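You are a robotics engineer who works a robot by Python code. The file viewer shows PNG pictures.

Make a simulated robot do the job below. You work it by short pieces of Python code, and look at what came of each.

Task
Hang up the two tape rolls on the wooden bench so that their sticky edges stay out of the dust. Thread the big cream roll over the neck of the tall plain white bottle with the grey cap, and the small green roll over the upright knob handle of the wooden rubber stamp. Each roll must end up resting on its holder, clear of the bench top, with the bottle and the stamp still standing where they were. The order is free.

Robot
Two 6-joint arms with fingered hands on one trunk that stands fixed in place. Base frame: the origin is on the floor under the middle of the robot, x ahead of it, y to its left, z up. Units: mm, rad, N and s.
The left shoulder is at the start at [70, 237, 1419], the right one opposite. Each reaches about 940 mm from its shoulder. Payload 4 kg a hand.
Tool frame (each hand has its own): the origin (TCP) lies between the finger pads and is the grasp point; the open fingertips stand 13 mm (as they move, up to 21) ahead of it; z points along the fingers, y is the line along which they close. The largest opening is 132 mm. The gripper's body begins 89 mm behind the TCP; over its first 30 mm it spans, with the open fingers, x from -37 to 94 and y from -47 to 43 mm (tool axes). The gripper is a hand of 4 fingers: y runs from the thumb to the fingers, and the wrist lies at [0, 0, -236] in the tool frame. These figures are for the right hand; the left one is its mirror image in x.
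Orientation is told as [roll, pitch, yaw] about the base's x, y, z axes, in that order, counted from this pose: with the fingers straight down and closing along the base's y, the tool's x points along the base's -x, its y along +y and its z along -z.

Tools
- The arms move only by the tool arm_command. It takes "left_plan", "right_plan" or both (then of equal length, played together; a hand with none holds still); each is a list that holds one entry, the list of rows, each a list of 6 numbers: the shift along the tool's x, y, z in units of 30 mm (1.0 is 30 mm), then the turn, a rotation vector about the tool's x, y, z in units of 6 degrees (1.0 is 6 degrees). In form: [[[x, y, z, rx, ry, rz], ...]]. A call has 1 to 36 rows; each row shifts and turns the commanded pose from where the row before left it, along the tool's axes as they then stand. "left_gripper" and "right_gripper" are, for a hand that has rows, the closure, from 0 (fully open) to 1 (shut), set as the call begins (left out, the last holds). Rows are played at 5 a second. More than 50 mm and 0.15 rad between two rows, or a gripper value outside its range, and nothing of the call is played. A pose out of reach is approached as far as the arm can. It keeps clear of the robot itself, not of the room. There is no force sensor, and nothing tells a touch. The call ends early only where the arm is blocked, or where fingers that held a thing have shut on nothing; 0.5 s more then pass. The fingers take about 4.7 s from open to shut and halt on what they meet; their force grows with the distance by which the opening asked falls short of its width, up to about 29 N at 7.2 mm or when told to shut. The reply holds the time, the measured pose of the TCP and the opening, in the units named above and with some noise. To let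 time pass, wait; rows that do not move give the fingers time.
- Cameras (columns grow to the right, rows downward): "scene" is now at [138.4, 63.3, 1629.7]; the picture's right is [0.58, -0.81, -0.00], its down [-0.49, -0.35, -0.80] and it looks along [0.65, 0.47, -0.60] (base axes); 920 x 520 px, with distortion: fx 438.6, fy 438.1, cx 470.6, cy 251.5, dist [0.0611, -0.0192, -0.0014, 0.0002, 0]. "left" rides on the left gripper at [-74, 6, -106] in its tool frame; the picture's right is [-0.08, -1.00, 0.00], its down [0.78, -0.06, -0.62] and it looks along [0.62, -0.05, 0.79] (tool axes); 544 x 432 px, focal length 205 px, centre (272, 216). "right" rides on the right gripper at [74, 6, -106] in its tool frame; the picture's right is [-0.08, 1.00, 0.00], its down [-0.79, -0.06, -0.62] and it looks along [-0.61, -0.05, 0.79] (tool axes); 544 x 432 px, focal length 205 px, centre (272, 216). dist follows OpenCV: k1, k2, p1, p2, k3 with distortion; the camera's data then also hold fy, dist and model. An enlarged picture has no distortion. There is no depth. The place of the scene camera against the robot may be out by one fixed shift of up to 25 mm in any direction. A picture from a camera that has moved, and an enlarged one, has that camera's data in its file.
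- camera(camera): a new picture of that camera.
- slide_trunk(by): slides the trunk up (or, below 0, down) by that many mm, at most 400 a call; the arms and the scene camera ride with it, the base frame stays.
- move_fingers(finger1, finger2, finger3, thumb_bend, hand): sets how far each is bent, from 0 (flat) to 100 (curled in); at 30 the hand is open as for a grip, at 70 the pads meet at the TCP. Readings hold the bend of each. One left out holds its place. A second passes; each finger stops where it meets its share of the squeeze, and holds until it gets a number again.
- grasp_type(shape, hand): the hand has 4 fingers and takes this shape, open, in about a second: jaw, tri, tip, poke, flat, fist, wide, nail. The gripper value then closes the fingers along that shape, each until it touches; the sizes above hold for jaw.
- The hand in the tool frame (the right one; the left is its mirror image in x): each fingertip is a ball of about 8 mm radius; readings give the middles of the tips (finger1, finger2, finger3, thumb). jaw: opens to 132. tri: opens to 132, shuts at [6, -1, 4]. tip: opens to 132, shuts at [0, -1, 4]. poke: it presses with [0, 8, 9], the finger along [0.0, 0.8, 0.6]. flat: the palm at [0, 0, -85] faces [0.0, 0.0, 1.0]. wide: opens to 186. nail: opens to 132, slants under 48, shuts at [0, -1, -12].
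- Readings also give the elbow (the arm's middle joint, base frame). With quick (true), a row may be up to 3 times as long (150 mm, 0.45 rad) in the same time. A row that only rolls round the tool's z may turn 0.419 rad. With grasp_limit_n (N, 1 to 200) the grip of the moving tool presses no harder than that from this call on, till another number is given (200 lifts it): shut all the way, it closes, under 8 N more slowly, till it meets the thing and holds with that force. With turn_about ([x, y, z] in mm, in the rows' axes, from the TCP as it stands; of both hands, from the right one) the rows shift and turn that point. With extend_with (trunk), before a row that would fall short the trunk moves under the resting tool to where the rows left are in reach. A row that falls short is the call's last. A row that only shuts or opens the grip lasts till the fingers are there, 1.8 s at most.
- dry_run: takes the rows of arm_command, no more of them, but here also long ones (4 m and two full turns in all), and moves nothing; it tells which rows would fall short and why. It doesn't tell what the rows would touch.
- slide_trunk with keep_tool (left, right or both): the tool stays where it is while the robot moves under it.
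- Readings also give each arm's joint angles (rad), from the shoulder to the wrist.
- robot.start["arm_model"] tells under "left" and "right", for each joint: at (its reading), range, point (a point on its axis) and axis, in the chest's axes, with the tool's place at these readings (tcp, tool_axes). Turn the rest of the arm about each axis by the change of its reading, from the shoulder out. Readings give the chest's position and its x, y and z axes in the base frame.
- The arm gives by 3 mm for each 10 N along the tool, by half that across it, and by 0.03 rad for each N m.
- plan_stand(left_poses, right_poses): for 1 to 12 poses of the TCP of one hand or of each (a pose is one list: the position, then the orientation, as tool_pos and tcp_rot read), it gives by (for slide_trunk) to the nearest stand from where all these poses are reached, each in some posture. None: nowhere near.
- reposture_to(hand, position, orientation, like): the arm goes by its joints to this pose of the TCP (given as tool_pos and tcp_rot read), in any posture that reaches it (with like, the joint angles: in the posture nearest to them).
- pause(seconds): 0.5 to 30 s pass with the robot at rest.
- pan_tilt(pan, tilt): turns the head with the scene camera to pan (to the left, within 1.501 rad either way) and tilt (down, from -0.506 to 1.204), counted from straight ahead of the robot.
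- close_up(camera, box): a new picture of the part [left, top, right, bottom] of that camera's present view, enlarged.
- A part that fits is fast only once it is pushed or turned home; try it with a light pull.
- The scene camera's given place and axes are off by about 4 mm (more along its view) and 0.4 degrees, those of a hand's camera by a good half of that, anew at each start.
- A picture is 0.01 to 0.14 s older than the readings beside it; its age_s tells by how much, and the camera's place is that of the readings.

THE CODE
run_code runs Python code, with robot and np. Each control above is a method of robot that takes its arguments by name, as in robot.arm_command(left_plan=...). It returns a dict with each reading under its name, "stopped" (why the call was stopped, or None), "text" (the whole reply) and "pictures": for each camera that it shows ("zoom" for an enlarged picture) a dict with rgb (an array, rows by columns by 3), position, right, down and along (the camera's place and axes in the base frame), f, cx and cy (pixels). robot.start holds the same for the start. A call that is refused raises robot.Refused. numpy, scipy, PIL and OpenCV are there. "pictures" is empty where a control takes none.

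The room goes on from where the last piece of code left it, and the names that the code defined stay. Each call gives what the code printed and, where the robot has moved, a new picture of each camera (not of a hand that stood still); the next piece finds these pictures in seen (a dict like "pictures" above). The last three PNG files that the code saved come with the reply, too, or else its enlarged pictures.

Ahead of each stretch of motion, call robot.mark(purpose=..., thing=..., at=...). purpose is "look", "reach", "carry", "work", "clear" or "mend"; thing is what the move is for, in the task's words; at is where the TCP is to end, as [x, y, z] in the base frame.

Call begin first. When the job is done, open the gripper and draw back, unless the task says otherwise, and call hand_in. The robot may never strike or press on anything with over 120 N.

Request:
begin()

```text
The code runs in /workdir/runs/start0.
t: 0.0
left_tool_pos: [413.8, 513.1, 1403.1]
left_tcp_rot: [0.001, -0.001, 0.0]
left_finger_gap: 131.7
left_shape: jaw
left_bend: [30.0, 30.0, 30.0, 30.0]
left_fingertips: [[-22.6, 73.3, 5.3], [0.2, 74.0, 5.5], [23.5, 74.4, 4.5], [-0.4, -76.3, 3.2]]
left_joint angles: [0.143, 2.121, 0.0, 1.761, -1.007, 1.613, -1.408]
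left_elbow: [77.7, 542.7, 1608.1]
right_tool_pos: [699.1, -237.3, 1111.4]
right_tcp_rot: [0.001, 0.001, 0.0]
right_finger_gap: 131.8
right_shape: jaw
right_bend: [30.0, 30.0, 30.0, 30.0]
right_fingertips: [[22.5, 74.3, 5.1], [-0.1, 74.4, 4.9], [-22.6, 73.9, 4.6], [0.2, -75.3, 4.2]]
right_joint angles: [0.932, 0.0, 0.0, 1.079, -0.002, -2.011, -1.571]
right_elbow: [376.6, -235.0, 1228.5]
trunk travel left (down, up): [-902.0, 38.0]
chest position: [0.6, -0.8, 1419.7]
chest axes: [[1.0, -0.0001, -0.0003], [0.0001, 1.0, -0.0001], [0.0003, 0.0001, 1.0]]
head pan, tilt: [0.623, 0.641]
at 0 s; pictures: scene, right, left
```

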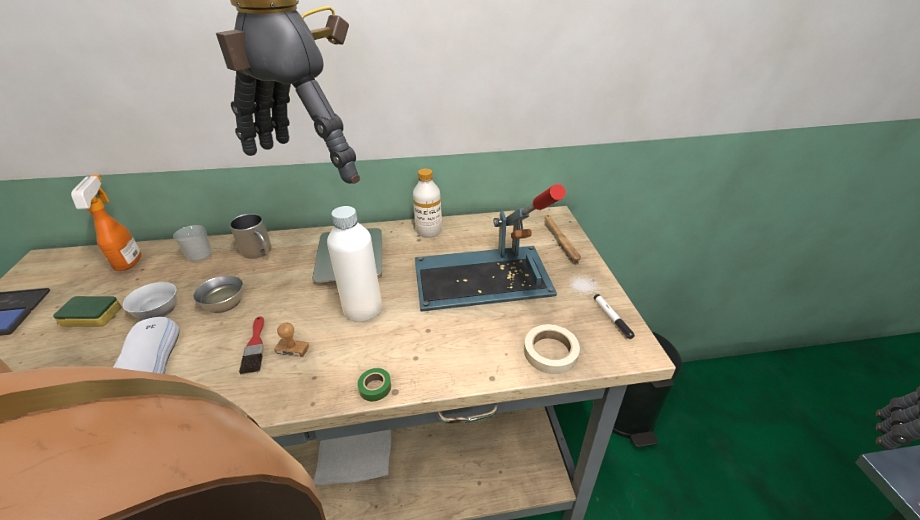

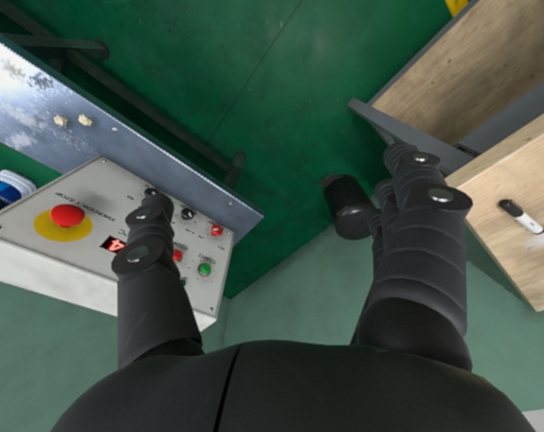

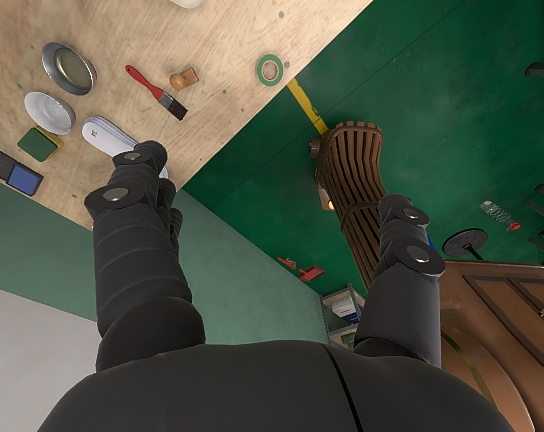

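```python
import json
print(robot.start.keys())
for k,v in robot.start['pictures'].items():
    print(k,{a:b for a,b in v.items() if a!='rgb'})
print(json.dumps(robot.start['arm_model'],default=lambda o:np.array(o).tolist()))
from PIL import Image
Z={}
for n,b in dict(cream=[492,300,612,390],green=[335,350,415,420],stamp=[252,305,332,375],bottle=[290,195,430,335]).items():
    r=robot.close_up(camera='scene',box=b)
    Z[n]=r['pictures']['zoom']
    print(n,{a:b for a,b in Z[n].items() if a!='rgb'},Z[n]['rgb'].shape)
    Image.fromarray(Z[n]['rgb']).save(n+'.png')
```

```text
dict_keys(['stopped', 'text', 't', 'left_tool_pos', 'left_tcp_rot', 'left_finger_gap', 'left_shape', 'left_bend', 'left_fingertips', 'left_joint angles', 'left_elbow', 'right_tool_pos', 'right_tcp_rot', 'right_finger_gap', 'right_shape', 'right_bend', 'right_fingertips', 'right_joint angles', 'right_elbow', 'trunk travel left (down, up)', 'chest position', 'chest axes', 'head pan, tilt', 'pictures', 'arm_model'])
scene {'position': array([ 138.4,   63.3, 1629.7]), 'right': array([ 5.831e-01, -8.124e-01, -1.000e-04]), 'down': array([-0.4852, -0.3482, -0.802 ]), 'along': array([ 0.6515,  0.4677, -0.5973]), 'f': 438.6, 'cx': 470.6, 'cy': 251.5, 'fy': 438.1, 'dist': array([ 0.0611, -0.0192, -0.0014,  0.0002,  0.    ]), 'model': 'radial', 'age_s': 0.048}
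right {'position': array([ 625.7, -231. , 1217.1]), 'right': array([0.0762, 0.9971, 0.0018]), 'down': array([ 0.7845, -0.061 ,  0.6172]), 'along': array([ 0.6155, -0.0456, -0.7868]), 'f': 205.1, 'cx': 272.0, 'cy': 216.0, 'age_s': 0.042}
left {'position': array([ 487.9,  519.2, 1508.8]), 'right': array([ 7.600e-02, -9.971e-01,  5.000e-04]), 'down': array([-0.7846, -0.0594,  0.6171]), 'along': array([-0.6153, -0.0472, -0.7868]), 'f': 205.1, 'cx': 272.0, 'cy': 216.0, 'age_s': 0.045}
{"left": {"at": [0.14312, 2.1197, 0.0, 1.76121, -1.00671, 1.61321, -1.40848], "range": [[-1.15192, 2.96706], [-0.40143, 2.56563], [0.0, 0.0], [0.03491, 2.51327], [-2.86234, 2.86234], [-2.00713, 2.00713], [-3.00197, 3.00197]], "point": [[69.5, 163.6, 0.3], [69.5, 236.6, 0.3], [61.5, 328.3, 55.8], [73.7, 542.3, 189.9], [185.1, 550.8, 211.3], [414.1, 513.3, 221.1], [414.1, 513.3, 166.1]], "axis": [[0.0, -1.0, -0.0001], [0.9897, 0.0, 0.1429], [0.0, 0.0, 0.0], [0.1219, 0.5219, -0.8443], [-0.986, 0.1615, -0.0425], [0.1617, 0.9868, 0.0002], [-0.0002, -0.0001, 1.0]], "slides": [false, false, false, false, false, false, false], "tcp": [414.2, 513.3, -15.2], "tool_axes": [[-1.0, 0.0001, -0.0002], [0.0001, 1.0, 0.0001], [0.0002, 0.0001, -1.0]]}, "right": {"at": [0.93201, -0.00017, 0.0, 1.07826, -0.00087, -2.00992, -1.57132], "range": [[-1.15192, 2.96706], [-0.40143, 2.56563], [0.0, 0.0], [0.03491, 2.51327], [-2.86234, 2.86234], [-2.00713, 2.00713], [-3.00197, 3.00197]], "point": [[69.5, -163.9, 0.3], [69.5, -236.9, 0.3], [155.9, -236.9, -63.8], [376.0, -236.8, -188.2], [488.2, -236.8, -170.0], [698.4, -236.7, -71.1], [698.4, -236.8, -126.1]], "axis": [[0.0, -1.0, -0.0001], [-0.596, 0.0001, -0.803], [0.0, 0.0, 0.0], [0.0002, -1.0, -0.0003], [0.9049, 0.0001, 0.4257], [-0.0002, -1.0, 0.0006], [0.0005, -0.0006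, -1.0]], "slides": [false, false, false, false, false, false, false], "tcp": [698.5, -236.9, -307.4], "tool_axes": [[-1.0, -0.0004, -0.0005], [-0.0004, 1.0, -0.0006], [0.0005, -0.0006, -1.0]]}}
cream {'position': array([ 138.4,   63.3, 1629.7]), 'right': array([ 5.831e-01, -8.124e-01, -1.000e-04]), 'down': array([-0.4852, -0.3482, -0.802 ]), 'along': array([ 0.6515,  0.4677, -0.5973]), 'f': 2529.0, 'cx': -6.3, 'cy': -278.6, 'age_s': 0.048} (518, 920, 3)
green {'position': array([ 138.4,   63.3, 1629.7]), 'right': array([ 5.831e-01, -8.124e-01, -1.000e-04]), 'down': array([-0.4852, -0.3482, -0.802 ]), 'along': array([ 0.6515,  0.4677, -0.5973]), 'f': 3270.9, 'cx': 1167.3, 'cy': -730.8, 'age_s': 0.048} (518, 920, 3)
stamp {'position': array([ 138.4,   63.3, 1629.7]), 'right': array([ 5.831e-01, -8.124e-01, -1.000e-04]), 'down': array([-0.4852, -0.3482, -0.802 ]), 'along': array([ 0.6515,  0.4677, -0.5973]), 'f': 3259.3, 'cx': 1771.7, 'cy': -393.9, 'age_s': 0.048} (518, 920, 3)
bottle {'position': array([ 138.4,   63.3, 1629.7]), 'right': array([ 5.831e-01, -8.124e-01, -1.000e-04]), 'down': array([-0.4852, -0.3482, -0.802 ]), 'along': array([ 0.6515,  0.4677, -0.5973]), 'f': 1622.0, 'cx': 865.7, 'cy': 208.7, 'age_s': 0.048} (518, 920, 3)
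at 0 s; pictures: green.png, stamp.png, bottle.png
```

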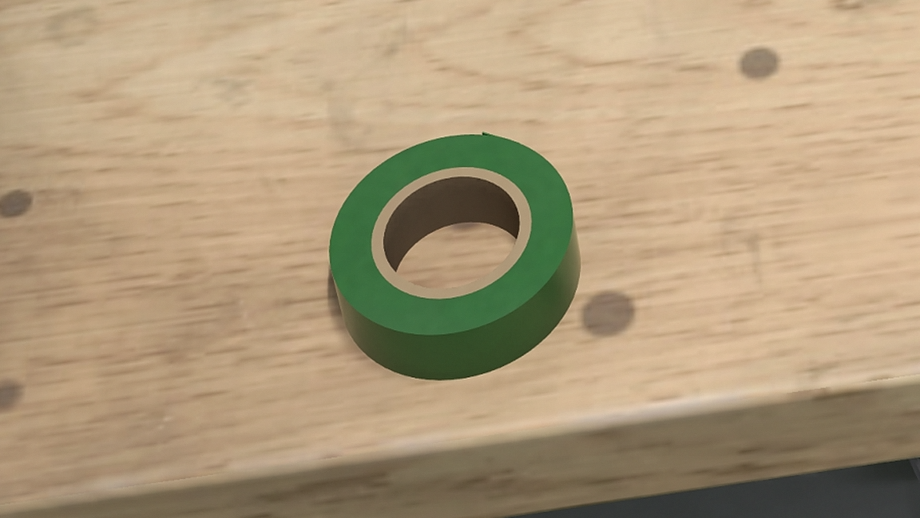

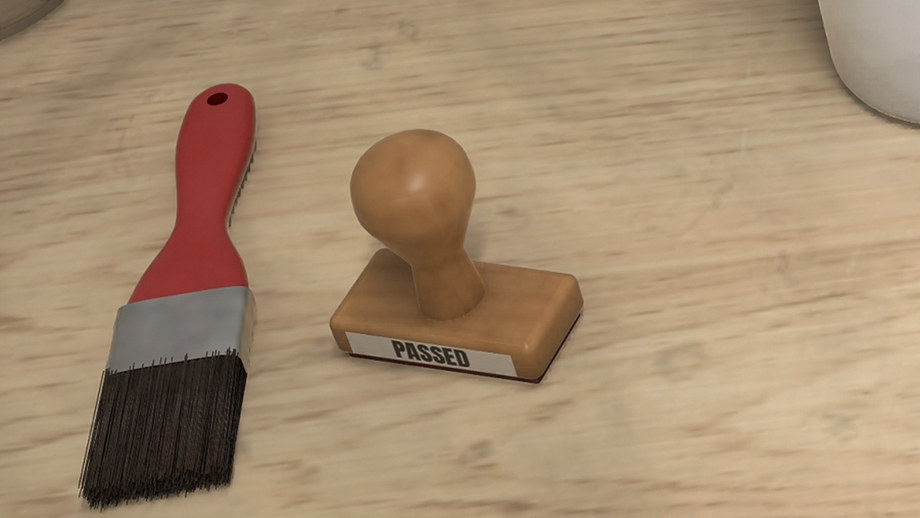

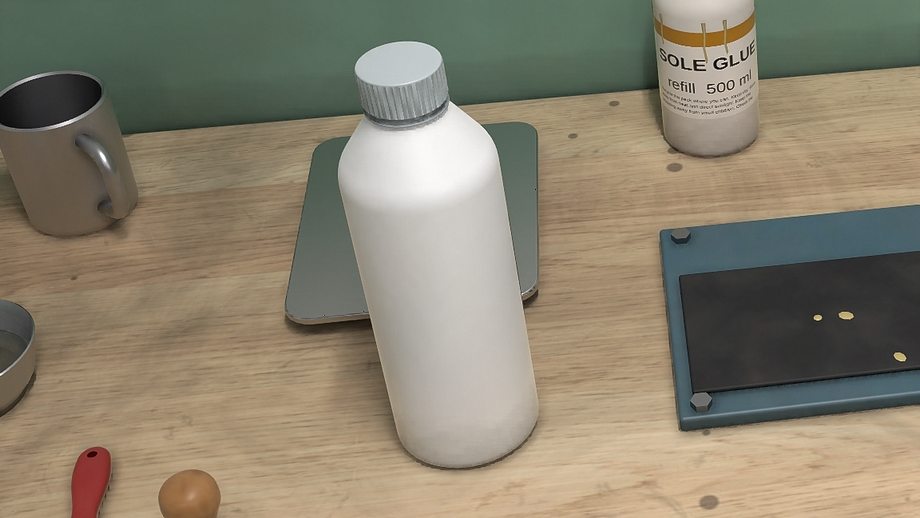

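```python
for n,b in dict(Lgreen=[230,35,310,105],Lstamp=[145,45,225,115]).items():
    r=robot.close_up(camera='left',box=b)
    Z[n]=r['pictures']['zoom']
    print(n,{a:b for a,b in Z[n].items() if a!='rgb'},Z[n]['rgb'].shape)
    Image.fromarray(Z[n]['rgb']).save(n+'.png')
Image.fromarray(Z['cream']['rgb']).save('cream.png')
```

```text
Lgreen {'position': array([ 487.9,  519.2, 1508.8]), 'right': array([ 7.600e-02, -9.971e-01,  5.000e-04]), 'down': array([-0.7846, -0.0594,  0.6171]), 'along': array([-0.6153, -0.0472, -0.7868]), 'f': 1266.0, 'cx': 284.3, 'cy': 1117.0, 'age_s': 0.045} (432, 544, 3)
Lstamp {'position': array([ 487.9,  519.2, 1508.8]), 'right': array([ 7.600e-02, -9.971e-01,  5.000e-04]), 'down': array([-0.7846, -0.0594,  0.6171]), 'along': array([-0.6153, -0.0472, -0.7868]), 'f': 1266.0, 'cx': 808.9, 'cy': 1055.3, 'age_s': 0.045} (432, 544, 3)
at 0 s; pictures: Lgreen.png, Lstamp.png, cream.png
```

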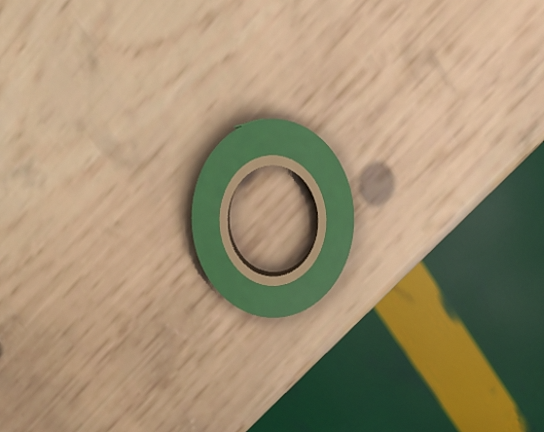

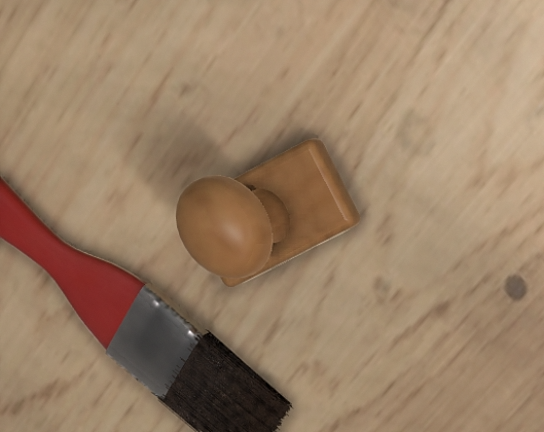

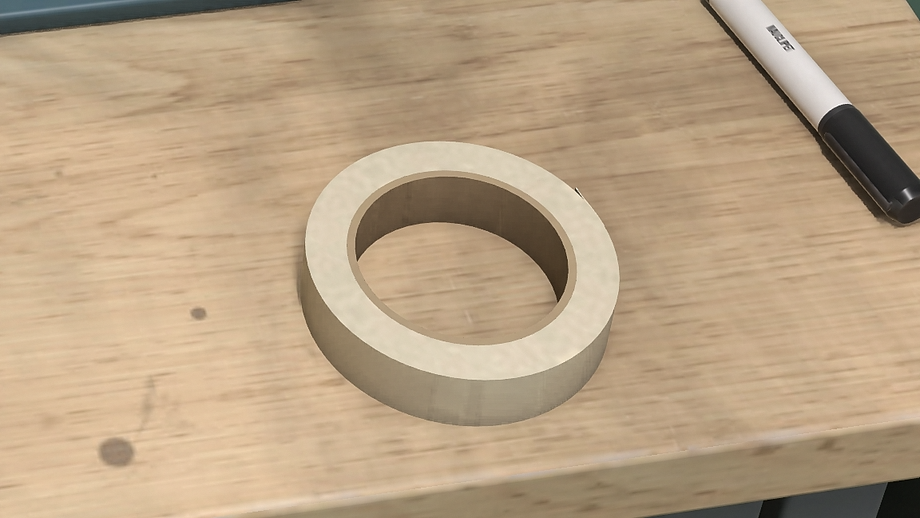

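```python
import cv2
from scipy.spatial.transform import Rotation as Rot
from scipy.optimize import least_squares
def ray(p,u,v):
    if 'dist' in p and p['dist'] is not None:
        K=np.array([[p['f'],0,p['cx']],[0,p.get('fy',p['f']),p['cy']],[0,0,1]])
        x,y=cv2.undistortPoints(np.array([[[u,v]]],float),K,np.array(p['dist']))[0,0]
    else:
        x=(u-p['cx'])/p['f'];y=(v-p['cy'])/p['f']
    d=np.array(p['right'])*x+np.array(p['down'])*y+np.array(p['along'])
    return np.array(p['position'],float),d/np.linalg.norm(d)
def proj(p,X):
    X=np.atleast_2d(X)-np.array(p['position'])
    c=np.stack([X@p['right'],X@p['down'],X@p['along']],1)
    if 'dist' in p and p['dist'] is not None:
        K=np.array([[p['f'],0,p['cx']],[0,p.get('fy',p['f']),p['cy']],[0,0,1]])
        return cv2.projectPoints(c,np.zeros(3),np.zeros(3),K,np.array(p['dist']))[0][:,0]
    return np.stack([c[:,0]/c[:,2]*p['f']+p['cx'],c[:,1]/c[:,2]*p['f']+p['cy']],1)
def tri(rs):
    A=np.zeros((3,3));b=np.zeros(3)
    for o,d in rs:
        M=np.eye(3)-np.outer(d,d);A+=M;b+=M@o
    X=np.linalg.solve(A,b)
    return X,[np.linalg.norm(np.cross(X-o,d)) for o,d in rs]
def onz(p,u,v,z):
    o,d=ray(p,u,v);return o+d*(z-o[2])/d[2]
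np.set_printoptions(precision=2,suppress=True)
print('green top',tri([ray(Z['green'],451,232),ray(Z['Lgreen'],273,221)]))
print('spot',tri([ray(Z['green'],608,313),ray(Z['Lgreen'],376.5,183)]))
print('knob',tri([ray(Z['stamp'],413,186),ray(Z['Lstamp'],224,226)]))
print('spot2',tri([ray(Z['green'],14,203),ray(Z['Lstamp'],516,287)]))
S0=robot.start['pictures']
print('marker end', tri([ray(S0['scene'],630,334),ray(S0['right'],503,203)]))
```

```text
green top (array([459.2 , 520.88, 927.74]), [np.float64(0.15192522515711376), np.float64(0.15192522515729517)])
spot (array([473.36, 482.19, 908.9 ]), [np.float64(0.49370207670996086), np.float64(0.49370207671002786)])
knob (array([425.48, 724.03, 971.79]), [np.float64(1.2114156755621839), np.float64(1.2114156755620955)])
spot2 (array([406.55, 632.84, 910.25]), [np.float64(0.7392660919509008), np.float64(0.7392660919509386)])
marker end (array([868.13, 167.36, 916.87]), [np.float64(3.9852113733596846), np.float64(3.985211373359769)])
at 0 s; pictures: none, as the robot has not moved
```

```python
from scipy.ndimage import map_coordinates, gaussian_filter
def circ(c,r,n=np.array([0,0,1.]),th=None):
    if th is None: th=np.linspace(0,2*np.pi,120,endpoint=False)
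    n=n/np.linalg.norm(n);a=np.array([1.,0,0])-n*n[0];a/=np.linalg.norm(a);b=np.cross(n,a)
    return np.array(c)+r*(np.outer(np.cos(th),a)+np.outer(np.sin(th),b))
def refine(img,pts,w=4,sig=0.8,closed=True):
    im=np.stack([gaussian_filter(img[...,k].astype(float),sig) for k in range(3)],-1)
    t=(np.roll(pts,-1,0)-np.roll(pts,1,0)) if closed else np.gradient(pts,axis=0)
    nn=np.stack([t[:,1],-t[:,0]],1);nn/=np.linalg.norm(nn,axis=1)[:,None]
    s=np.arange(-w,w+.01,0.2);out=[];g=[]
    for p,n in zip(pts,nn):
        q=p+np.outer(s,n)
        v=np.stack([map_coordinates(im[...,k],[q[:,1],q[:,0]],order=1) for k in range(3)],1)
        d=np.linalg.norm(gaussian_filter(np.gradient(v,axis=0),(3,0)),axis=1)
        i=d.argmax();out.append(q[i]);g.append(d[i]*5)
    return np.array(out),np.array(g)
def ell(pts,n=120):
    (cx,cy),(a,b),an=cv2.fitEllipse(np.array(pts,np.float32));th=np.linspace(0,2*np.pi,n,endpoint=False);an=np.radians(an)
    x=a/2*np.cos(th);y=b/2*np.sin(th)
    return np.stack([cx+x*np.cos(an)-y*np.sin(an),cy+x*np.sin(an)+y*np.cos(an)],1)
def edge_ell(p,seed,w=4):
    e=ell(seed)
    for ww in (w,2):
        q,g=refine(p['rgb'],e,ww)
        e=ell(q)
        d=np.min(np.linalg.norm(q[:,None]-ell(q,1500)[None],axis=2),1)
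        q=q[d<max(0.7,np.percentile(d,75))];e=ell(q)
    return q
def fitz(p,q,z):
    P=np.array([onz(p,u,v,z) for u,v in q])[:,:2]
    r=least_squares(lambda x:np.linalg.norm(P-x[:2],axis=1)-x[2],[*P.mean(0),20],loss='soft_l1',f_scale=.2)
    return r.x,np.std(r.fun)
E={}
E['g_out']=edge_ell(Z['green'],[(330,250),(470,134),(573,212),(430,335),(370,170),(540,290)],7)
E['g_core']=edge_ell(Z['green'],[(371,243),(460,167),(531,220),(440,298),(395,192),(510,270)],5)
E['g_in']=edge_ell(Z['green'],[(384,242),(460,177),(519,222),(442,287),(405,197),(502,263)],4)
E['Lg_out']=edge_ell(Z['Lgreen'],[(192,220),(272,118),(354,218),(274,318),(215,150),(330,290)],4)
E['Lg_core']=edge_ell(Z['Lgreen'],[(220,220),(272,155),(326,220),(274,286),(235,175),(310,267)],4)
E['c_out']=edge_ell(Z['cream'],[(305,243),(435,141),(619,272),(485,380),(345,172),(380,350)],7)
E['c_in']=edge_ell(Z['cream'],[(355,245),(445,177),(568,268),(477,345),(385,195),(400,320)],6)
for k,n,z in [('g_out','green',927.7),('g_core','green',927.7),('g_in','green',927.7),('Lg_out','Lgreen',927.7),('Lg_core','Lgreen',927.7),('c_out','cream',933),('c_in','cream',933)]:
    print(k,fitz(Z[n],E[k],z))
def draw(p,curves,name,sc=1):
    im=cv2.resize(p['rgb'],None,fx=sc,fy=sc,interpolation=cv2.INTER_CUBIC).copy()
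    cols=[(255,0,0),(0,0,255),(255,255,0),(0,255,255),(255,0,255),(0,255,0)]
    for i,c in enumerate(curves):
        for u,v in c:
            if np.isfinite(u) and abs(u)<5000 and abs(v)<5000: cv2.circle(im,(int(round((u+.5)*sc-.5)),int(round((v+.5)*sc-.5))),1,cols[i%6],-1)
    Image.fromarray(im).save(name)
g=fitz(Z['green'],E['g_out'],927.7)[0]
draw(Z['green'],[E['g_out'],E['g_core'],E['g_in'],proj(Z['green'],circ([g[0],g[1],909],g[2]))],'a.png')
c=fitz(Z['cream'],E['c_out'],933)[0]
draw(Z['cream'],[E['c_out'],E['c_in'],proj(Z['cream'],circ([c[0],c[1],909],c[2]))],'b.png')
# knob outline
def sphere_fit(p,q):
    D=np.array([ray(p,u,v)[1] for u,v in q])
    def f(x):
        d=ray(p,x[0],x[1])[1];return (np.arccos(D@d)-x[2])*1000
    r=least_squares(f,[*np.mean(q,0),0.02],loss='soft_l1',f_scale=.2);return r.x,np.std(r.fun)
seed=ell([(351,185),(415,129),(476,180),(370,145),(460,143),(365,225)])
q,gq=refine(Z['stamp']['rgb'],seed,4);q=q[q[:,1]<200]
s1,e1=sphere_fit(Z['stamp'],q)
q2=edge_ell(Z['Lstamp'],[(177,218),(215,176),(272,232),(232,276),(190,255),(255,195)],4)
s2,e2=sphere_fit(Z['Lstamp'],q2)
K,_=tri([ray(Z['stamp'],*s1[:2]),ray(Z['Lstamp'],*s2[:2])])
print(K,_,s1,e1,s2,e2,np.linalg.norm(K-Z['stamp']['position'])*s1[2],np.linalg.norm(K-Z['Lstamp']['position'])*s2[2])
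draw(Z['Lstamp'],[q2],'c.png',2)
```

```text
g_out (array([459.54, 520.93,  30.94]), np.float64(0.04226175064332102))
g_core (array([459.55, 520.95,  20.34]), np.float64(0.023772717868530507))
g_in (array([459.56, 520.99,  17.25]), np.float64(0.05142880175804005))
Lg_out (array([458.84, 521.17,  30.49]), np.float64(0.050855860499080294))
Lg_core (array([458.83, 521.17,  20.03]), np.float64(0.030769590248371153))
c_out (array([735.67, 285.41,  55.85]), np.float64(0.06734485106018347))
c_in (array([734.08, 284.67,  39.21]), np.float64(0.5494011265017318))
[425.05 723.7  971.85] [np.float64(1.101873405910368), np.float64(1.1018734059102753)] [412.78 187.34   0.02] 0.14861736422538804 [224.94 227.78   0.03] 0.3181458297835153 15.820264563945118 15.639300187333522
at 0 s; pictures: a.png, b.png, c.png
```

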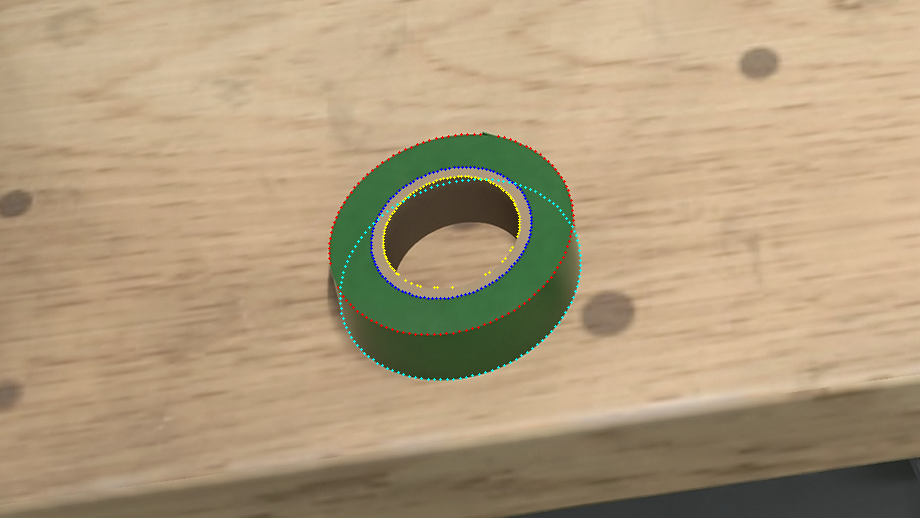

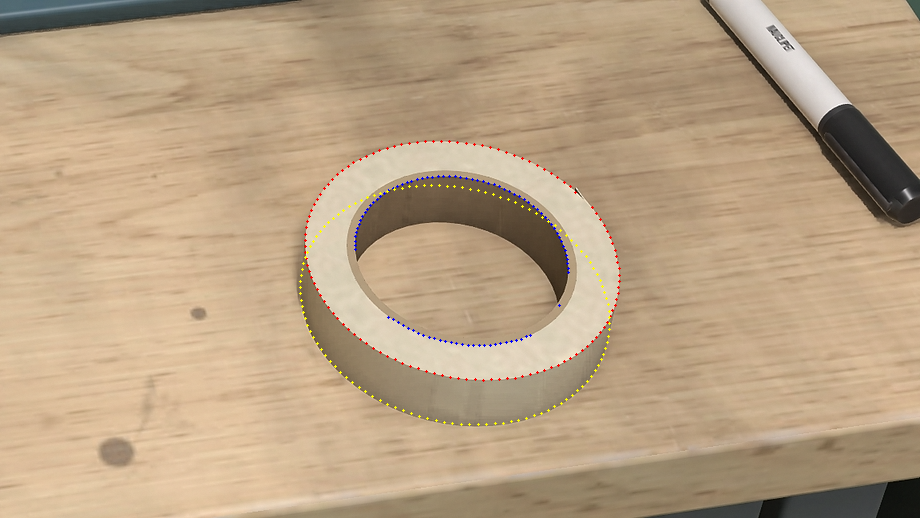

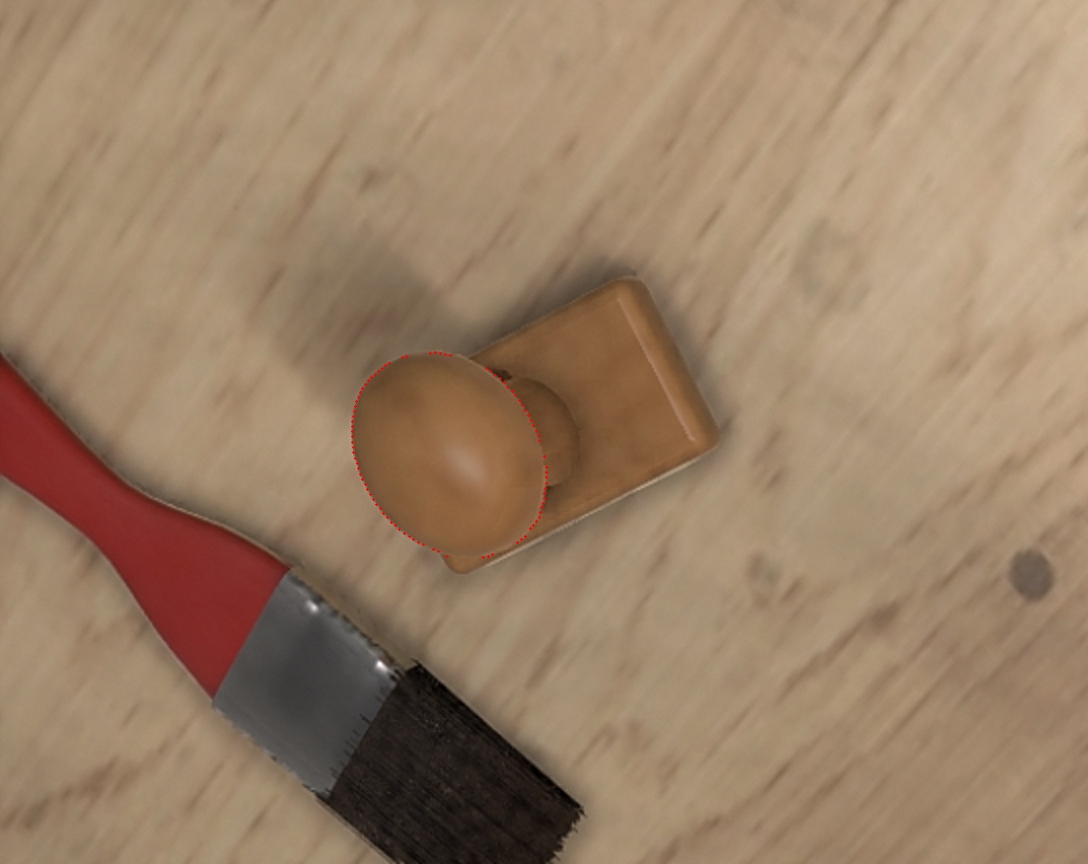

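```python
R0=np.diag([-1.,1,-1])
def Rof(rpy): return Rot.from_euler('xyz',rpy).as_matrix()@R0
def rpyof(R): return Rot.from_matrix(R@R0).as_euler('xyz')
def pose(r,h='left'): return np.array(r[h+'_tool_pos'],float),Rof(r[h+'_tcp_rot'])
def tips(r,h='left'):
    p,R=pose(r,h);return p+np.array(r[h+'_fingertips'])@R.T
def sph(p,c,r):
    d=np.array(c)-p['position'];return proj(p,circ(c,r,d/np.linalg.norm(d),np.linspace(0,2*np.pi,40,endpoint=False)))
Z['lh']=robot.close_up(camera='scene',box=[215,100,385,195])['pictures']['zoom']
Z['rh']=robot.close_up(camera='scene',box=[830,380,920,460])['pictures']['zoom']
draw(Z['lh'],[sph(Z['lh'],t,8) for t in tips(robot.start)],'a.png')
draw(Z['rh'],[sph(Z['rh'],t,8) for t in tips(robot.start,'right')],'b.png')
B=Z['bottle']
E['cap']=edge_ell(B,[(355,67),(400,41),(442,60),(398,87),(370,48),(430,77)],3)
qb=np.array([(398,435),(405,449),(420,460),(440,467),(463,469),(490,464),(512,454),(529,437),(538,415)],float)
print('base',fitz(B,qb,912))
for z in (1130,1140,1150,1160,1170): print(z,fitz(B,E['cap'],z))
```

```text
base (array([594.52, 698.6 ,  43.18]), np.float64(0.6173520166300375))
1130 (array([639.89, 760.97,  25.03]), np.float64(0.20333871833914074))
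1140 (array([629.86, 747.01,  24.53]), np.float64(0.19923849499116028))
1150 (array([619.82, 733.05,  24.03]), np.float64(0.1951399686965706))
1160 (array([609.79, 719.09,  23.53]), np.float64(0.19104311123777318))
1170 (array([599.75, 705.13,  23.03]), np.float64(0.1869479540162115))
at 0 s; pictures: a.png, b.png
```

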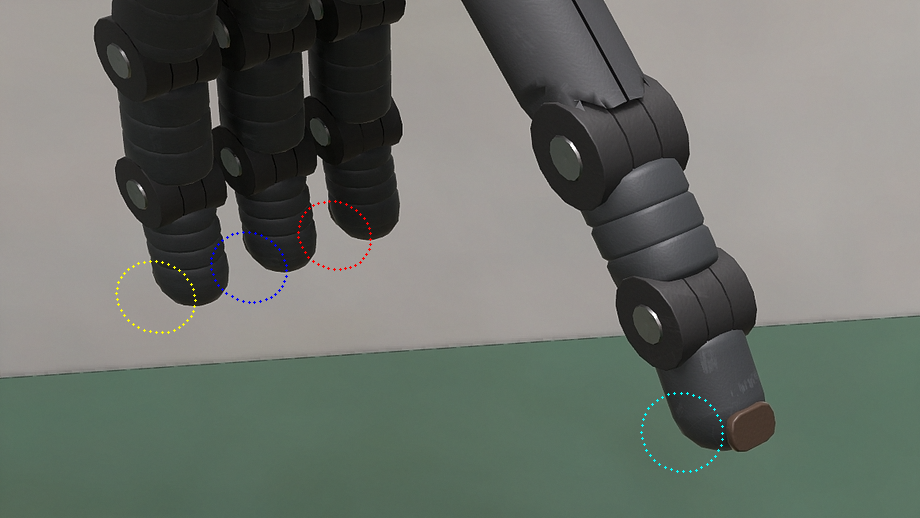

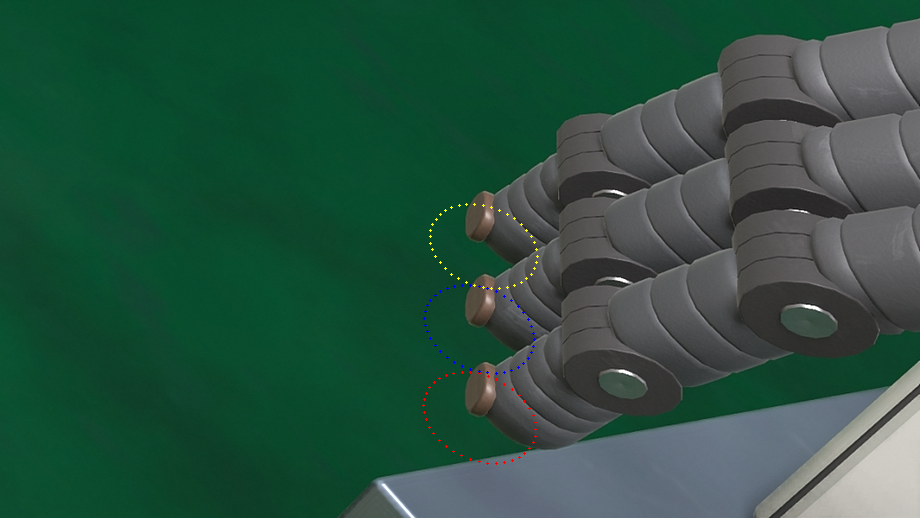

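```python
def adj(p,dp,dr,local=False):
    q=dict(p);M=np.stack([p['right'],p['down'],p['along']],1)
    q['position']=np.array(p['position'])+(M@dp if local else dp)
    M2=M@Rot.from_rotvec(dr).as_matrix()
    q['right'],q['down'],q['along']=M2.T;return q
TL=tips(robot.start);TR=tips(robot.start,'right')
oL=np.array([(363,205),(279,236),(190,269),(722,411)]);oR=np.array([(525,404),(526,315),(527,232)])
def f(x):
    S=lambda p:adj(p,x[:3],x[3:6]);L=lambda p:adj(p,x[6:9],x[9:12],True)
    zb=x[12];r=[x[:3]/12,x[3:6]/0.005,x[6:9]/1.7,x[9:12]/0.003]
    r.append((proj(S(Z['lh']),TL)-oL).ravel()/4);r.append((proj(S(Z['rh']),TR)-oR).ravel()/10)
    def cf(p,q,z):
        P=np.array([onz(p,u,v,z) for u,v in q[::4]])[:,:2]
        A=np.c_[2*P,np.ones(len(P))];s=np.linalg.lstsq(A,(P**2).sum(1),rcond=None)[0];return np.array([s[0],s[1],np.sqrt(s[2]+s[0]**2+s[1]**2)])
    a=cf(S(Z['green']),E['g_out'],zb+19);b=cf(L(Z['Lgreen']),E['Lg_out'],zb+19)
    r.append((a-b)/[.5,.5,.08])
    r.append((onz(S(Z['green']),608,313,zb)-onz(L(Z['Lgreen']),376.5,183,zb))[:2]/.7)
    r.append((onz(S(Z['green']),14,203,zb)-onz(L(Z['Lstamp']),516,287,zb))[:2]/.7)
    r.append((onz(S(Z['stamp']),*s1[:2],x[13])-onz(L(Z['Lstamp']),*s2[:2],x[13]))[:2]/.7)
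    return np.concatenate(r)
x0=np.zeros(14);x0[12]=909;x0[13]=972
r=least_squares(f,x0,x_scale=[1]*3+[.001]*3+[1]*3+[.001]*3+[1,1]);X=r.x
print(X[:3],X[3:6]*1000,X[6:9],X[9:12]*1000,X[12:],r.fun)
print(np.sqrt(np.diag(np.linalg.inv(r.jac.T@r.jac))))
SC=lambda p:adj(p,X[:3],X[3:6])
zb=X[12]
print('green',fitz(SC(Z['green']),E['g_out'],zb+19),fitz(SC(Z['green']),E['g_in'],zb+19))
print('cream',fitz(SC(Z['cream']),E['c_out'],zb+24.5))
print('knob',onz(SC(Z['stamp']),*s1[:2],X[13]))
bb=fitz(SC(B),qb,zb+3);print('base',bb)
for z in (1160,1165,1170,1175): print(z,fitz(SC(B),E['cap'],z))
for n,(u,v) in dict(edgeL=(300,420),cornerFR=(674,369),cornerBR=(567,206),backL=(30,250),pressFL=(419,309),pressFR=(556,294),pressBL=(416,256),brush=(251,372),brushH=(260,318),marker=(596,296),marker2=(630,335),glue=(429,232)).items(): print(n,onz(SC(S0['scene']),u,v,zb))
for u,v in [(349,357),(538,384),(583,313)]: print(onz(SC(Z['stamp']),u,v,zb))
```

```text
Traceback (most recent call last):
  File "code6", line 22, in <module>
    r=least_squares(f,x0,x_scale=[1]*3+[.001]*3+[1]*3+[.001]*3+[1,1]);X=r.x
  File "code6", line 11, in f
    r.append((proj(S(Z['lh']),TL)-oL).ravel()/4);r.append((proj(S(Z['rh']),TR)-oR).ravel()/10)
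                                                           ~~~~~~~~~~~~~~~~~~~^~~
ValueError: operands could not be broadcast together with shapes (4,2) (3,2)
at 0 s; pictures: none, as the robot has not moved
```

```python
TR=TR[:3]
r=least_squares(f,x0,x_scale=[1]*3+[.001]*3+[1]*3+[.001]*3+[1,1]);X=r.x
print(X[:3],X[3:6]*1000,X[6:9],X[9:12]*1000,X[12:],r.fun)
print(np.sqrt(np.diag(np.linalg.inv(r.jac.T@r.jac))))
SC=lambda p:adj(p,X[:3],X[3:6])
zb=X[12]
print('green',fitz(SC(Z['green']),E['g_out'],zb+19),fitz(SC(Z['green']),E['g_in'],zb+19))
print('cream',fitz(SC(Z['cream']),E['c_out'],zb+24.5))
print('knob',onz(SC(Z['stamp']),*s1[:2],X[13]))
bb=fitz(SC(B),qb,zb+3);print('base',bb)
for z in (1160,1165,1170,1175): print(z,fitz(SC(B),E['cap'],z))
for n,(u,v) in dict(edgeL=(300,420),cornerFR=(674,369),cornerBR=(567,206),backL=(30,250),pressFL=(419,309),pressFR=(556,294),pressBL=(416,256),brush=(251,372),brushH=(260,318),marker=(596,296),marker2=(630,335),glue=(429,232)).items(): print(n,onz(SC(S0['scene']),u,v,zb))
for u,v in [(349,357),(538,384),(583,313)]: print(onz(SC(Z['stamp']),u,v,zb))
```

```text
[-5.99 10.18 -4.79] [-2.07  5.01 -3.61] [-1.83  1.82  0.48] [-3.24 -2.49 -2.81] [904.01 963.84] [-0.5   0.85 -0.4  -0.41  1.   -0.72 -1.08  1.07  0.28 -1.08 -0.83 -0.94
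  0.33  0.69 -0.08  0.77 -1.06 -0.21  0.19 -1.4  -0.04  0.16 -0.3   0.21
 -0.15  0.27 -0.09 -0.11  0.09  0.13  0.24 -0.27  0.15 -0.18  0.17]
[1.44 2.37 1.58 0.   0.   0.   1.53 1.47 1.37 0.   0.   0.   3.49 3.46]
green (array([454.59, 524.82,  30.79]), np.float64(0.05561051184284082)) (array([454.6 , 524.88,  17.18]), np.float64(0.06740907174045876))
cream (array([730.81, 290.11,  55.78]), np.float64(0.09452877111708309))
knob [420.71 730.21 963.84]
base (array([589.22, 701.36,  43.03]), np.float64(0.5653029910393708))
1160 (array([597.94, 714.67,  23.06]), np.float64(0.12491611136316054))
1165 (array([592.93, 707.78,  22.81]), np.float64(0.12356345399233094))
1170 (array([587.93, 700.88,  22.57]), np.float64(0.12221109929900757))
1175 (array([582.92, 693.98,  22.32]), np.float64(0.12085904791375705))
edgeL [328.95 584.22 904.01]
cornerFR [837.88  71.78 904.01]
cornerBR [1295.6   523.19  904.01]
backL [ 243.   1567.57  904.01]
pressFL [666.04 597.63 904.01]
pressFR [900.37 362.59 904.01]
pressBL [815.58 738.11 904.01]
brush [339.83 749.81 904.01]
brushH [437.04 867.89 904.01]
marker [950.53 281.71 904.01]
marker2 [875.42 173.1  904.01]
glue [924.81 783.84 904.01]
[396.51 749.34 904.01]
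[421.45 698.39 904.01]
[445.28 709.22 904.01]
at 0 s; pictures: none, as the robot has not moved
```

```python
BC=np.array([589,702.])
def prof(p,u,v,c):
    o,d=ray(p,u,v);t=((c-o[:2])@d[:2])/(d[:2]@d[:2]);P=o+t*d;return np.linalg.norm(P[:2]-c),P[2]
for u,v in [(355,68),(361,104),(352,134),(341,156),(338,178),(345,215),(370,320),(395,425),(443,62),(449,97),(470,115),(490,136),(498,160),(505,205),(521,310),(537,400)]: print((u,v),np.array(prof(SC(B),u,v,BC)))
AM=robot.start['arm_model']
def fk(q,h='left',chest=np.array([0,0,1419.])):
    m=AM[h];T=np.eye(4);pts=[]
    for i in range(7):
        a=np.array(m['axis'][i],float);p=np.array(m['point'][i],float)
        pts.append(T[:3,:3]@p+T[:3,3]+chest)
        if np.linalg.norm(a)<.5: continue
        R=Rot.from_rotvec(a/np.linalg.norm(a)*(q[i]-m['at'][i])).as_matrix();A=np.eye(4);A[:3,:3]=R;A[:3,3]=p-R@p;T=T@A
    return T[:3,:3]@np.array(m['tcp'])+T[:3,3]+chest,T[:3,:3]@np.array(m['tool_axes']).T,np.array(pts)
def ik(p,R,q0,h='left',cz=1419.):
    idx=[0,1,3,4,5,6];rg=np.array(AM[h]['range'])[idx];ch=np.array([0,0,cz])
    def f(x):
        q=np.zeros(7);q[idx]=x;P,RR,_=fk(q,h,ch);return np.r_[P-p,300*Rot.from_matrix(RR@R.T).as_rotvec()]
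    r=least_squares(f,np.clip(np.array(q0)[idx],rg[:,0]+1e-4,rg[:,1]-1e-4),bounds=(rg[:,0],rg[:,1]));q=np.zeros(7);q[idx]=r.x
    return q,np.linalg.norm(r.fun),fk(q,h,ch)[2]
def Ry(yaw,pitch=0,roll=0): return Rof(np.radians([roll,pitch,yaw]))
for cz in (1419,1330,1280,1230):
    q=np.array(robot.start['left_joint angles']);print('chest',cz)
    last=np.array([414,513,1403.-(1419-cz)]);ly=0
    for n,p,yaw in [('gpre',[455,525,1020],45),('g',[455,525,928],45),('spre',[421,730,1030],50),('s',[421,730,948],50),('mid',[500,450,1050],30),('cpre',[731,290,1020],10),('c',[731,290,928],10),('cup',[700,400,1200],20),('bpre',[589,702,1215],40),('b',[589,702,1130],40)]:
        p=np.array(p,float)
        for s in np.linspace(0,1,5)[1:]:
            q,e,pts=ik(last+(p-last)*s,Ry(ly+(yaw-ly)*s),q,cz=cz)
        last=p;ly=yaw
        print('  ',n,q,round(e,1),'elbow',pts[3].round())
```

```text
(355, 68) [  22.29 1170.48]
(361, 104) [  23.16 1148.07]
(352, 134) [  31.   1130.67]
(341, 156) [  39.07 1118.4 ]
(338, 178) [  43.17 1104.89]
(345, 215) [  44.   1079.78]
(370, 320) [  43.74 1002.77]
(395, 425) [ 43.45 917.45]
(443, 62) [  22.71 1165.68]
(449, 97) [  22.63 1143.41]
(470, 115) [  32.03 1130.18]
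(490, 136) [  40.85 1114.91]
(498, 160) [  43.1  1098.25]
(505, 205) [  43.02 1066.66]
(521, 310) [ 42.63 987.62]
(537, 400) [ 43.66 912.94]
chest 1419
   gpre [ 0.06  0.99  0.    1.7  -2.14  1.71 -0.67] 0.0 elbow [ 113.  537. 1226.]
   g [ 0.05  0.81  0.    1.55 -2.33  1.6  -0.8 ] 0.0 elbow [ 113.  496. 1174.]
   spre [ 0.14  1.19  0.    1.13 -1.98  1.54 -1.1 ] 0.0 elbow [ 119.  569. 1290.]
   s [ 0.21  1.02  0.    0.96 -2.15  1.45 -1.21] 0.0 elbow [ 140.  542. 1242.]
   mid [ 0.29  0.7   0.    1.74 -2.4   2.   -0.93] 0.0 elbow [ 179.  468. 1167.]
   cpre [ 0.91  0.17  0.    0.83 -2.86  1.71 -1.48] 54.9 elbow [ 367.  297. 1226.]
   c [ 0.92  0.16  0.    0.53 -2.86  1.43 -1.56] 58.2 elbow [ 371.  293. 1231.]
   cup [ 1.1   0.33  0.    0.94 -2.86  2.01 -1.39] 36.3 elbow [ 385.  354. 1292.]
   bpre [ 1.21  0.78  0.    0.62 -2.86  1.9  -1.52] 11.1 elbow [ 319.  489. 1360.]
   b [ 1.16  0.75  0.    0.46 -2.86  1.72 -1.54] 3.0 elbow [ 322.  482. 1345.]
chest 1330
   gpre [-0.52  1.98  0.    1.79 -1.29  0.98 -0.54] 0.0 elbow [ 168.  565. 1440.]
   g [-0.88  2.15  0.    1.7  -1.13  0.63 -0.6 ] 0.0 elbow [ 241.  536. 1433.]
   spre [-0.48  1.78  0.    1.22 -1.21  1.19 -1.06] 0.0 elbow [ 131.  587. 1382.]
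   s [-0.92  1.94  0.    1.14 -0.81  0.89 -1.22] 0.0 elbow [ 192.  571. 1384.]
   mid [-0.64  2.38  0.    1.81 -0.92  0.77 -0.81] 0.0 elbow [ 250.  484. 1519.]
   cpre [-0.86  2.57  0.    1.58 -0.06  0.49 -1.82] 185.6 elbow [ 318.  432. 1502.]
   c [-1.03  2.57  0.    1.54  0.16  0.39 -2.06] 198.1 elbow [ 343.  432. 1459.]
   cup [-0.65  2.57  0.    1.37 -0.31  0.94 -1.45] 111.7 elbow [ 276.  432. 1551.]
   bpre [-1.15  2.42  0.    0.29 -0.27  1.59 -1.56] 4.9 elbow [ 327.  475. 1411.]
   b [-1.15  2.38  0.    0.53 -0.29  1.35 -1.53] 5.0 elbow [ 319.  484. 1407.]
chest 1280
   gpre [-0.35  1.93  0.    1.81 -1.3   1.15 -0.54] 0.0 elbow [ 142.  572. 1389.]
   g [-0.68  2.06  0.    1.76 -1.23  0.82 -0.56] 0.0 elbow [ 199.  554. 1391.]
   spre [-0.25  1.71  0.    1.24 -1.35  1.39 -1.03] 0.0 elbow [ 112.  591. 1323.]
   s [-0.65  1.84  0.    1.2  -1.07  1.06 -1.11] 0.0 elbow [ 152.  582. 1337.]
   mid [-0.52  2.37  0.    1.81 -0.9   0.88 -0.83] 0.0 elbow [ 225.  486. 1488.]
   cpre [-0.77  2.57  0.    1.59 -0.13  0.55 -1.74] 182.4 elbow [ 302.  432. 1473.]
   c [-0.94  2.57  0.    1.57  0.02  0.44 -1.92] 190.2 elbow [ 330.  432. 1433.]
   cup [-0.58  2.57  0.    1.35 -0.31  1.02 -1.44] 118.3 elbow [ 260.  432. 1515.]
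   bpre [-1.14  2.43  0.    0.18 -0.28  1.7  -1.58] 12.1 elbow [ 330.  470. 1367.]
   b [-1.15  2.4   0.    0.39 -0.28  1.5  -1.55] 3.0 elbow [ 324.  478. 1359.]
chest 1230
   gpre [-0.22  1.93  0.    1.81 -1.27  1.27 -0.55] 0.0 elbow [ 128.  572. 1347.]
   g [-0.49  1.97  0.    1.79 -1.29  1.01 -0.54] 0.0 elbow [ 163.  566. 1340.]
   spre [-0.13  1.74  0.    1.24 -1.37  1.5  -1.03] 0.0 elbow [ 108.  590. 1284.]
   s [-0.38  1.75  0.    1.23 -1.27  1.27 -1.05] 0.0 elbow [ 122.  589. 1278.]
   mid [-0.42  2.38  0.    1.8  -0.85  0.99 -0.86] 0.0 elbow [ 203.  483. 1456.]
   cpre [-0.69  2.57  0.    1.59 -0.18  0.62 -1.68] 181.7 elbow [ 285.  432. 1442.]
   c [-0.85  2.57  0.    1.58 -0.08  0.5  -1.81] 184.9 elbow [ 315.  432. 1406.]
   cup [-0.52  2.57  0.    1.32 -0.31  1.09 -1.44] 127.4 elbow [ 245.  432. 1476.]
   bpre [-1.05  2.45  0.    0.18 -0.33  1.75 -1.57] 23.0 elbow [ 325.  465. 1340.]
   b [-1.15  2.42  0.    0.25 -0.27  1.63 -1.57] 6.5 elbow [ 328.  473. 1311.]
at 0 s; pictures: none, as the robot has not moved
```

```python
pre=np.array([455,525,1000.])
q,e,_=ik(pre,Ry(45),[0.06,0.99,0,1.7,-2.14,1.71,-0.67]);print(q,e)
q0=np.array(robot.start['left_joint angles'])
for s in np.linspace(0,1,6):
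    P,R,_=fk(q0+(q-q0)*s);print(P,np.degrees(rpyof(R)))
robot.mark(purpose='reach',thing='small green roll',at=[455,525,929])
r=robot.reposture_to(hand='left',position=pre.tolist(),orientation=[0,0,float(np.radians(45))],like=q.tolist())
print(r['text']);last=r
```

```text
[ 0.06  0.95  0.    1.68 -2.18  1.69 -0.7 ] 3.7524987958501147e-13
[ 414.23  513.5  1404.15] [ 0.09 -0.03  0.04]
[ 430.08  550.87 1332.02] [-0.01 -0.8   8.01]
[ 443.26  571.9  1251.44] [-0.3  -1.27 16.64]
[ 452.37  574.95 1166.3 ] [-0.57 -1.28 25.79]
[ 456.44  559.24 1080.96] [-0.55 -0.81 35.3 ]
[ 455.  525. 1000.] [ 0. -0. 45.]
t: 3.8
left_tool_pos: [454.2, 525.4, 999.0]
left_tcp_rot: [-0.006, -0.002, 0.781]
left_finger_gap: 131.8
left_shape: jaw
left_bend: [30.0, 30.0, 30.0, 30.0]
left_fingertips: [[-22.6, 73.3, 5.3], [0.2, 74.0, 5.5], [23.5, 74.4, 4.5], [-0.4, -76.3, 3.2]]
left_joint angles: [0.051, 0.956, 0.0, 1.677, -2.176, 1.679, -0.7]
left_elbow: [111.9, 529.2, 1213.4]
right_tool_pos: [699.1, -237.7, 1111.4]
right_tcp_rot: [0.001, 0.001, 0.0]
right_finger_gap: 131.8
right_shape: jaw
right_bend: [30.0, 30.0, 30.0, 30.0]
right_fingertips: [[22.5, 74.3, 5.1], [-0.1, 74.4, 4.9], [-22.6, 73.9, 4.6], [0.2, -75.3, 4.2]]
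right_joint angles: [0.93, 0.0, 0.0, 1.077, 0.0, -2.009, -1.573]
right_elbow: [376.6, -235.0, 1228.5]
trunk travel left (down, up): [-902.0, 38.0]
chest position: [1.7, -0.0, 1419.6]
chest axes: [[1.0, 0.0, -0.0003], [0.0, 1.0, 0.0], [0.0003, 0.0, 1.0]]
head pan, tilt: [0.623, 0.641]
at 4 s; pictures: scene, left
```

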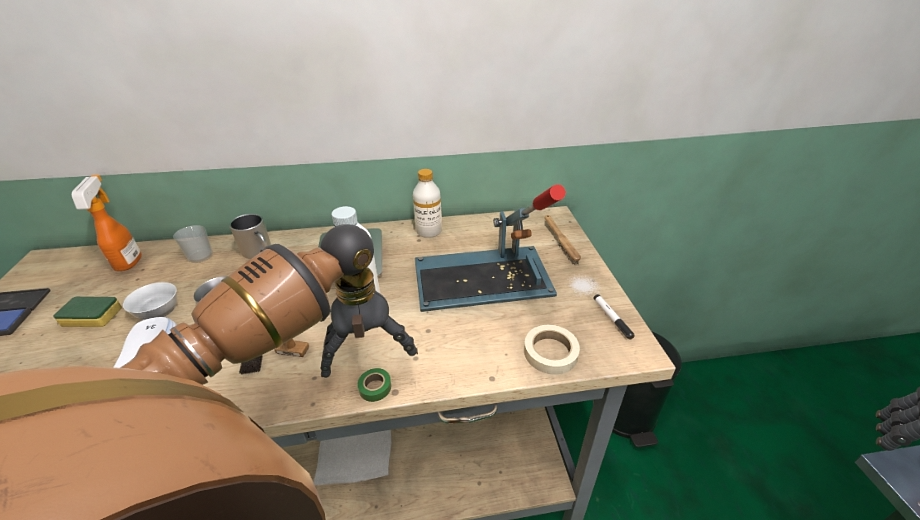

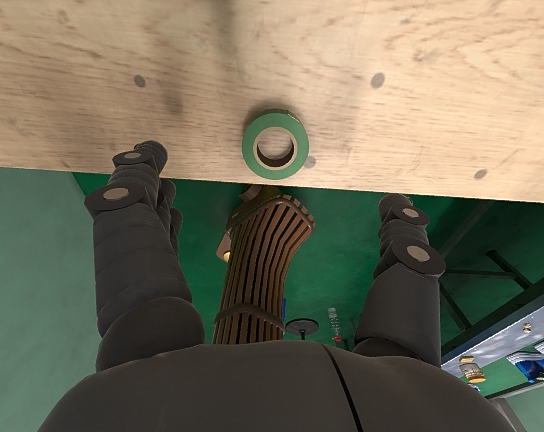

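```python
def zoom(cam,box,name=None):
    p=robot.close_up(camera=cam,box=box)['pictures']['zoom']
    if name: Z[name]=p
    return p
def xfer(p,q,pts):
    return np.array([proj(q,np.array(q['position'])+ray(p,u,v)[1]*200)[0] for u,v in pts])
P1=dict(seen);r1=last
p=zoom('left',[226,100,326,190],'Lg2')
print({a:b for a,b in p.items() if a!='rgb'})
E['Lg2_out']=edge_ell(p,xfer(P1['left'],p,[(243,147),(275,113),(308,146),(276,179),(252,123),(299,169)]),5)
E['Lg2_core']=edge_ell(p,xfer(P1['left'],p,[(253,149),(275,127),(297,148),(275,170),(259,134),(290,164)]),5)
for z in (915,920,925,930):
    print(z,fitz(p,E['Lg2_out'],z),fitz(p,E['Lg2_core'],z),fitz(Z['Lgreen'],E['Lg_out'],z)[0],fitz(Z['Lgreen'],E['Lg_core'],z)[0])
draw(p,[E['Lg2_out'],E['Lg2_core']],'a.png',2)
s=zoom('scene',[305,320,435,410],'sg2')
draw(s,[sph(SC(s),t,8) for t in tips(last)],'b.png')
print({a:b for a,b in s.items() if a!='rgb'})
draw(P1['left'],[sph(P1['left'],t,8) for t in tips(last)],'c.png',2)
```

```text
{'position': array([ 503. ,  580.4, 1105. ]), 'right': array([ 0.76, -0.65,  0.01]), 'down': array([-0.52, -0.59,  0.62]), 'along': array([-0.4 , -0.47, -0.79]), 'f': 984.6, 'cx': 252.8, 'cy': 556.8, 'age_s': 0.025}
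915 (array([460.5 , 524.8 ,  31.53]), np.float64(0.04500333708202741)) (array([460.47, 524.81,  20.72]), np.float64(0.02890616677805811)) [458.21 521.21  31.15] [458.19 521.21  20.47]
920 (array([461.62, 526.26,  30.7 ]), np.float64(0.043818985947789386)) (array([461.59, 526.27,  20.18]), np.float64(0.02814546930683722)) [458.46 521.19  30.89] [458.44 521.19  20.3 ]
925 (array([462.74, 527.73,  29.87]), np.float64(0.042634641050032666)) (array([462.71, 527.73,  19.63]), np.float64(0.02738477288139645)) [458.71 521.18  30.63] [458.69 521.18  20.12]
930 (array([463.86, 529.19,  29.04]), np.float64(0.04145030199033546)) (array([463.83, 529.19,  19.09]), np.float64(0.026624077443064238)) [458.96 521.16  30.37] [458.94 521.16  19.95]
{'position': array([ 138.4,   63.1, 1630.5]), 'right': array([ 0.58, -0.81, -0.  ]), 'down': array([-0.49, -0.35, -0.8 ]), 'along': array([ 0.65,  0.47, -0.6 ]), 'f': 2533.7, 'cx': 1036.2, 'cy': -393.3, 'age_s': 0.028}
at 4 s; pictures: a.png, b.png, c.png
```

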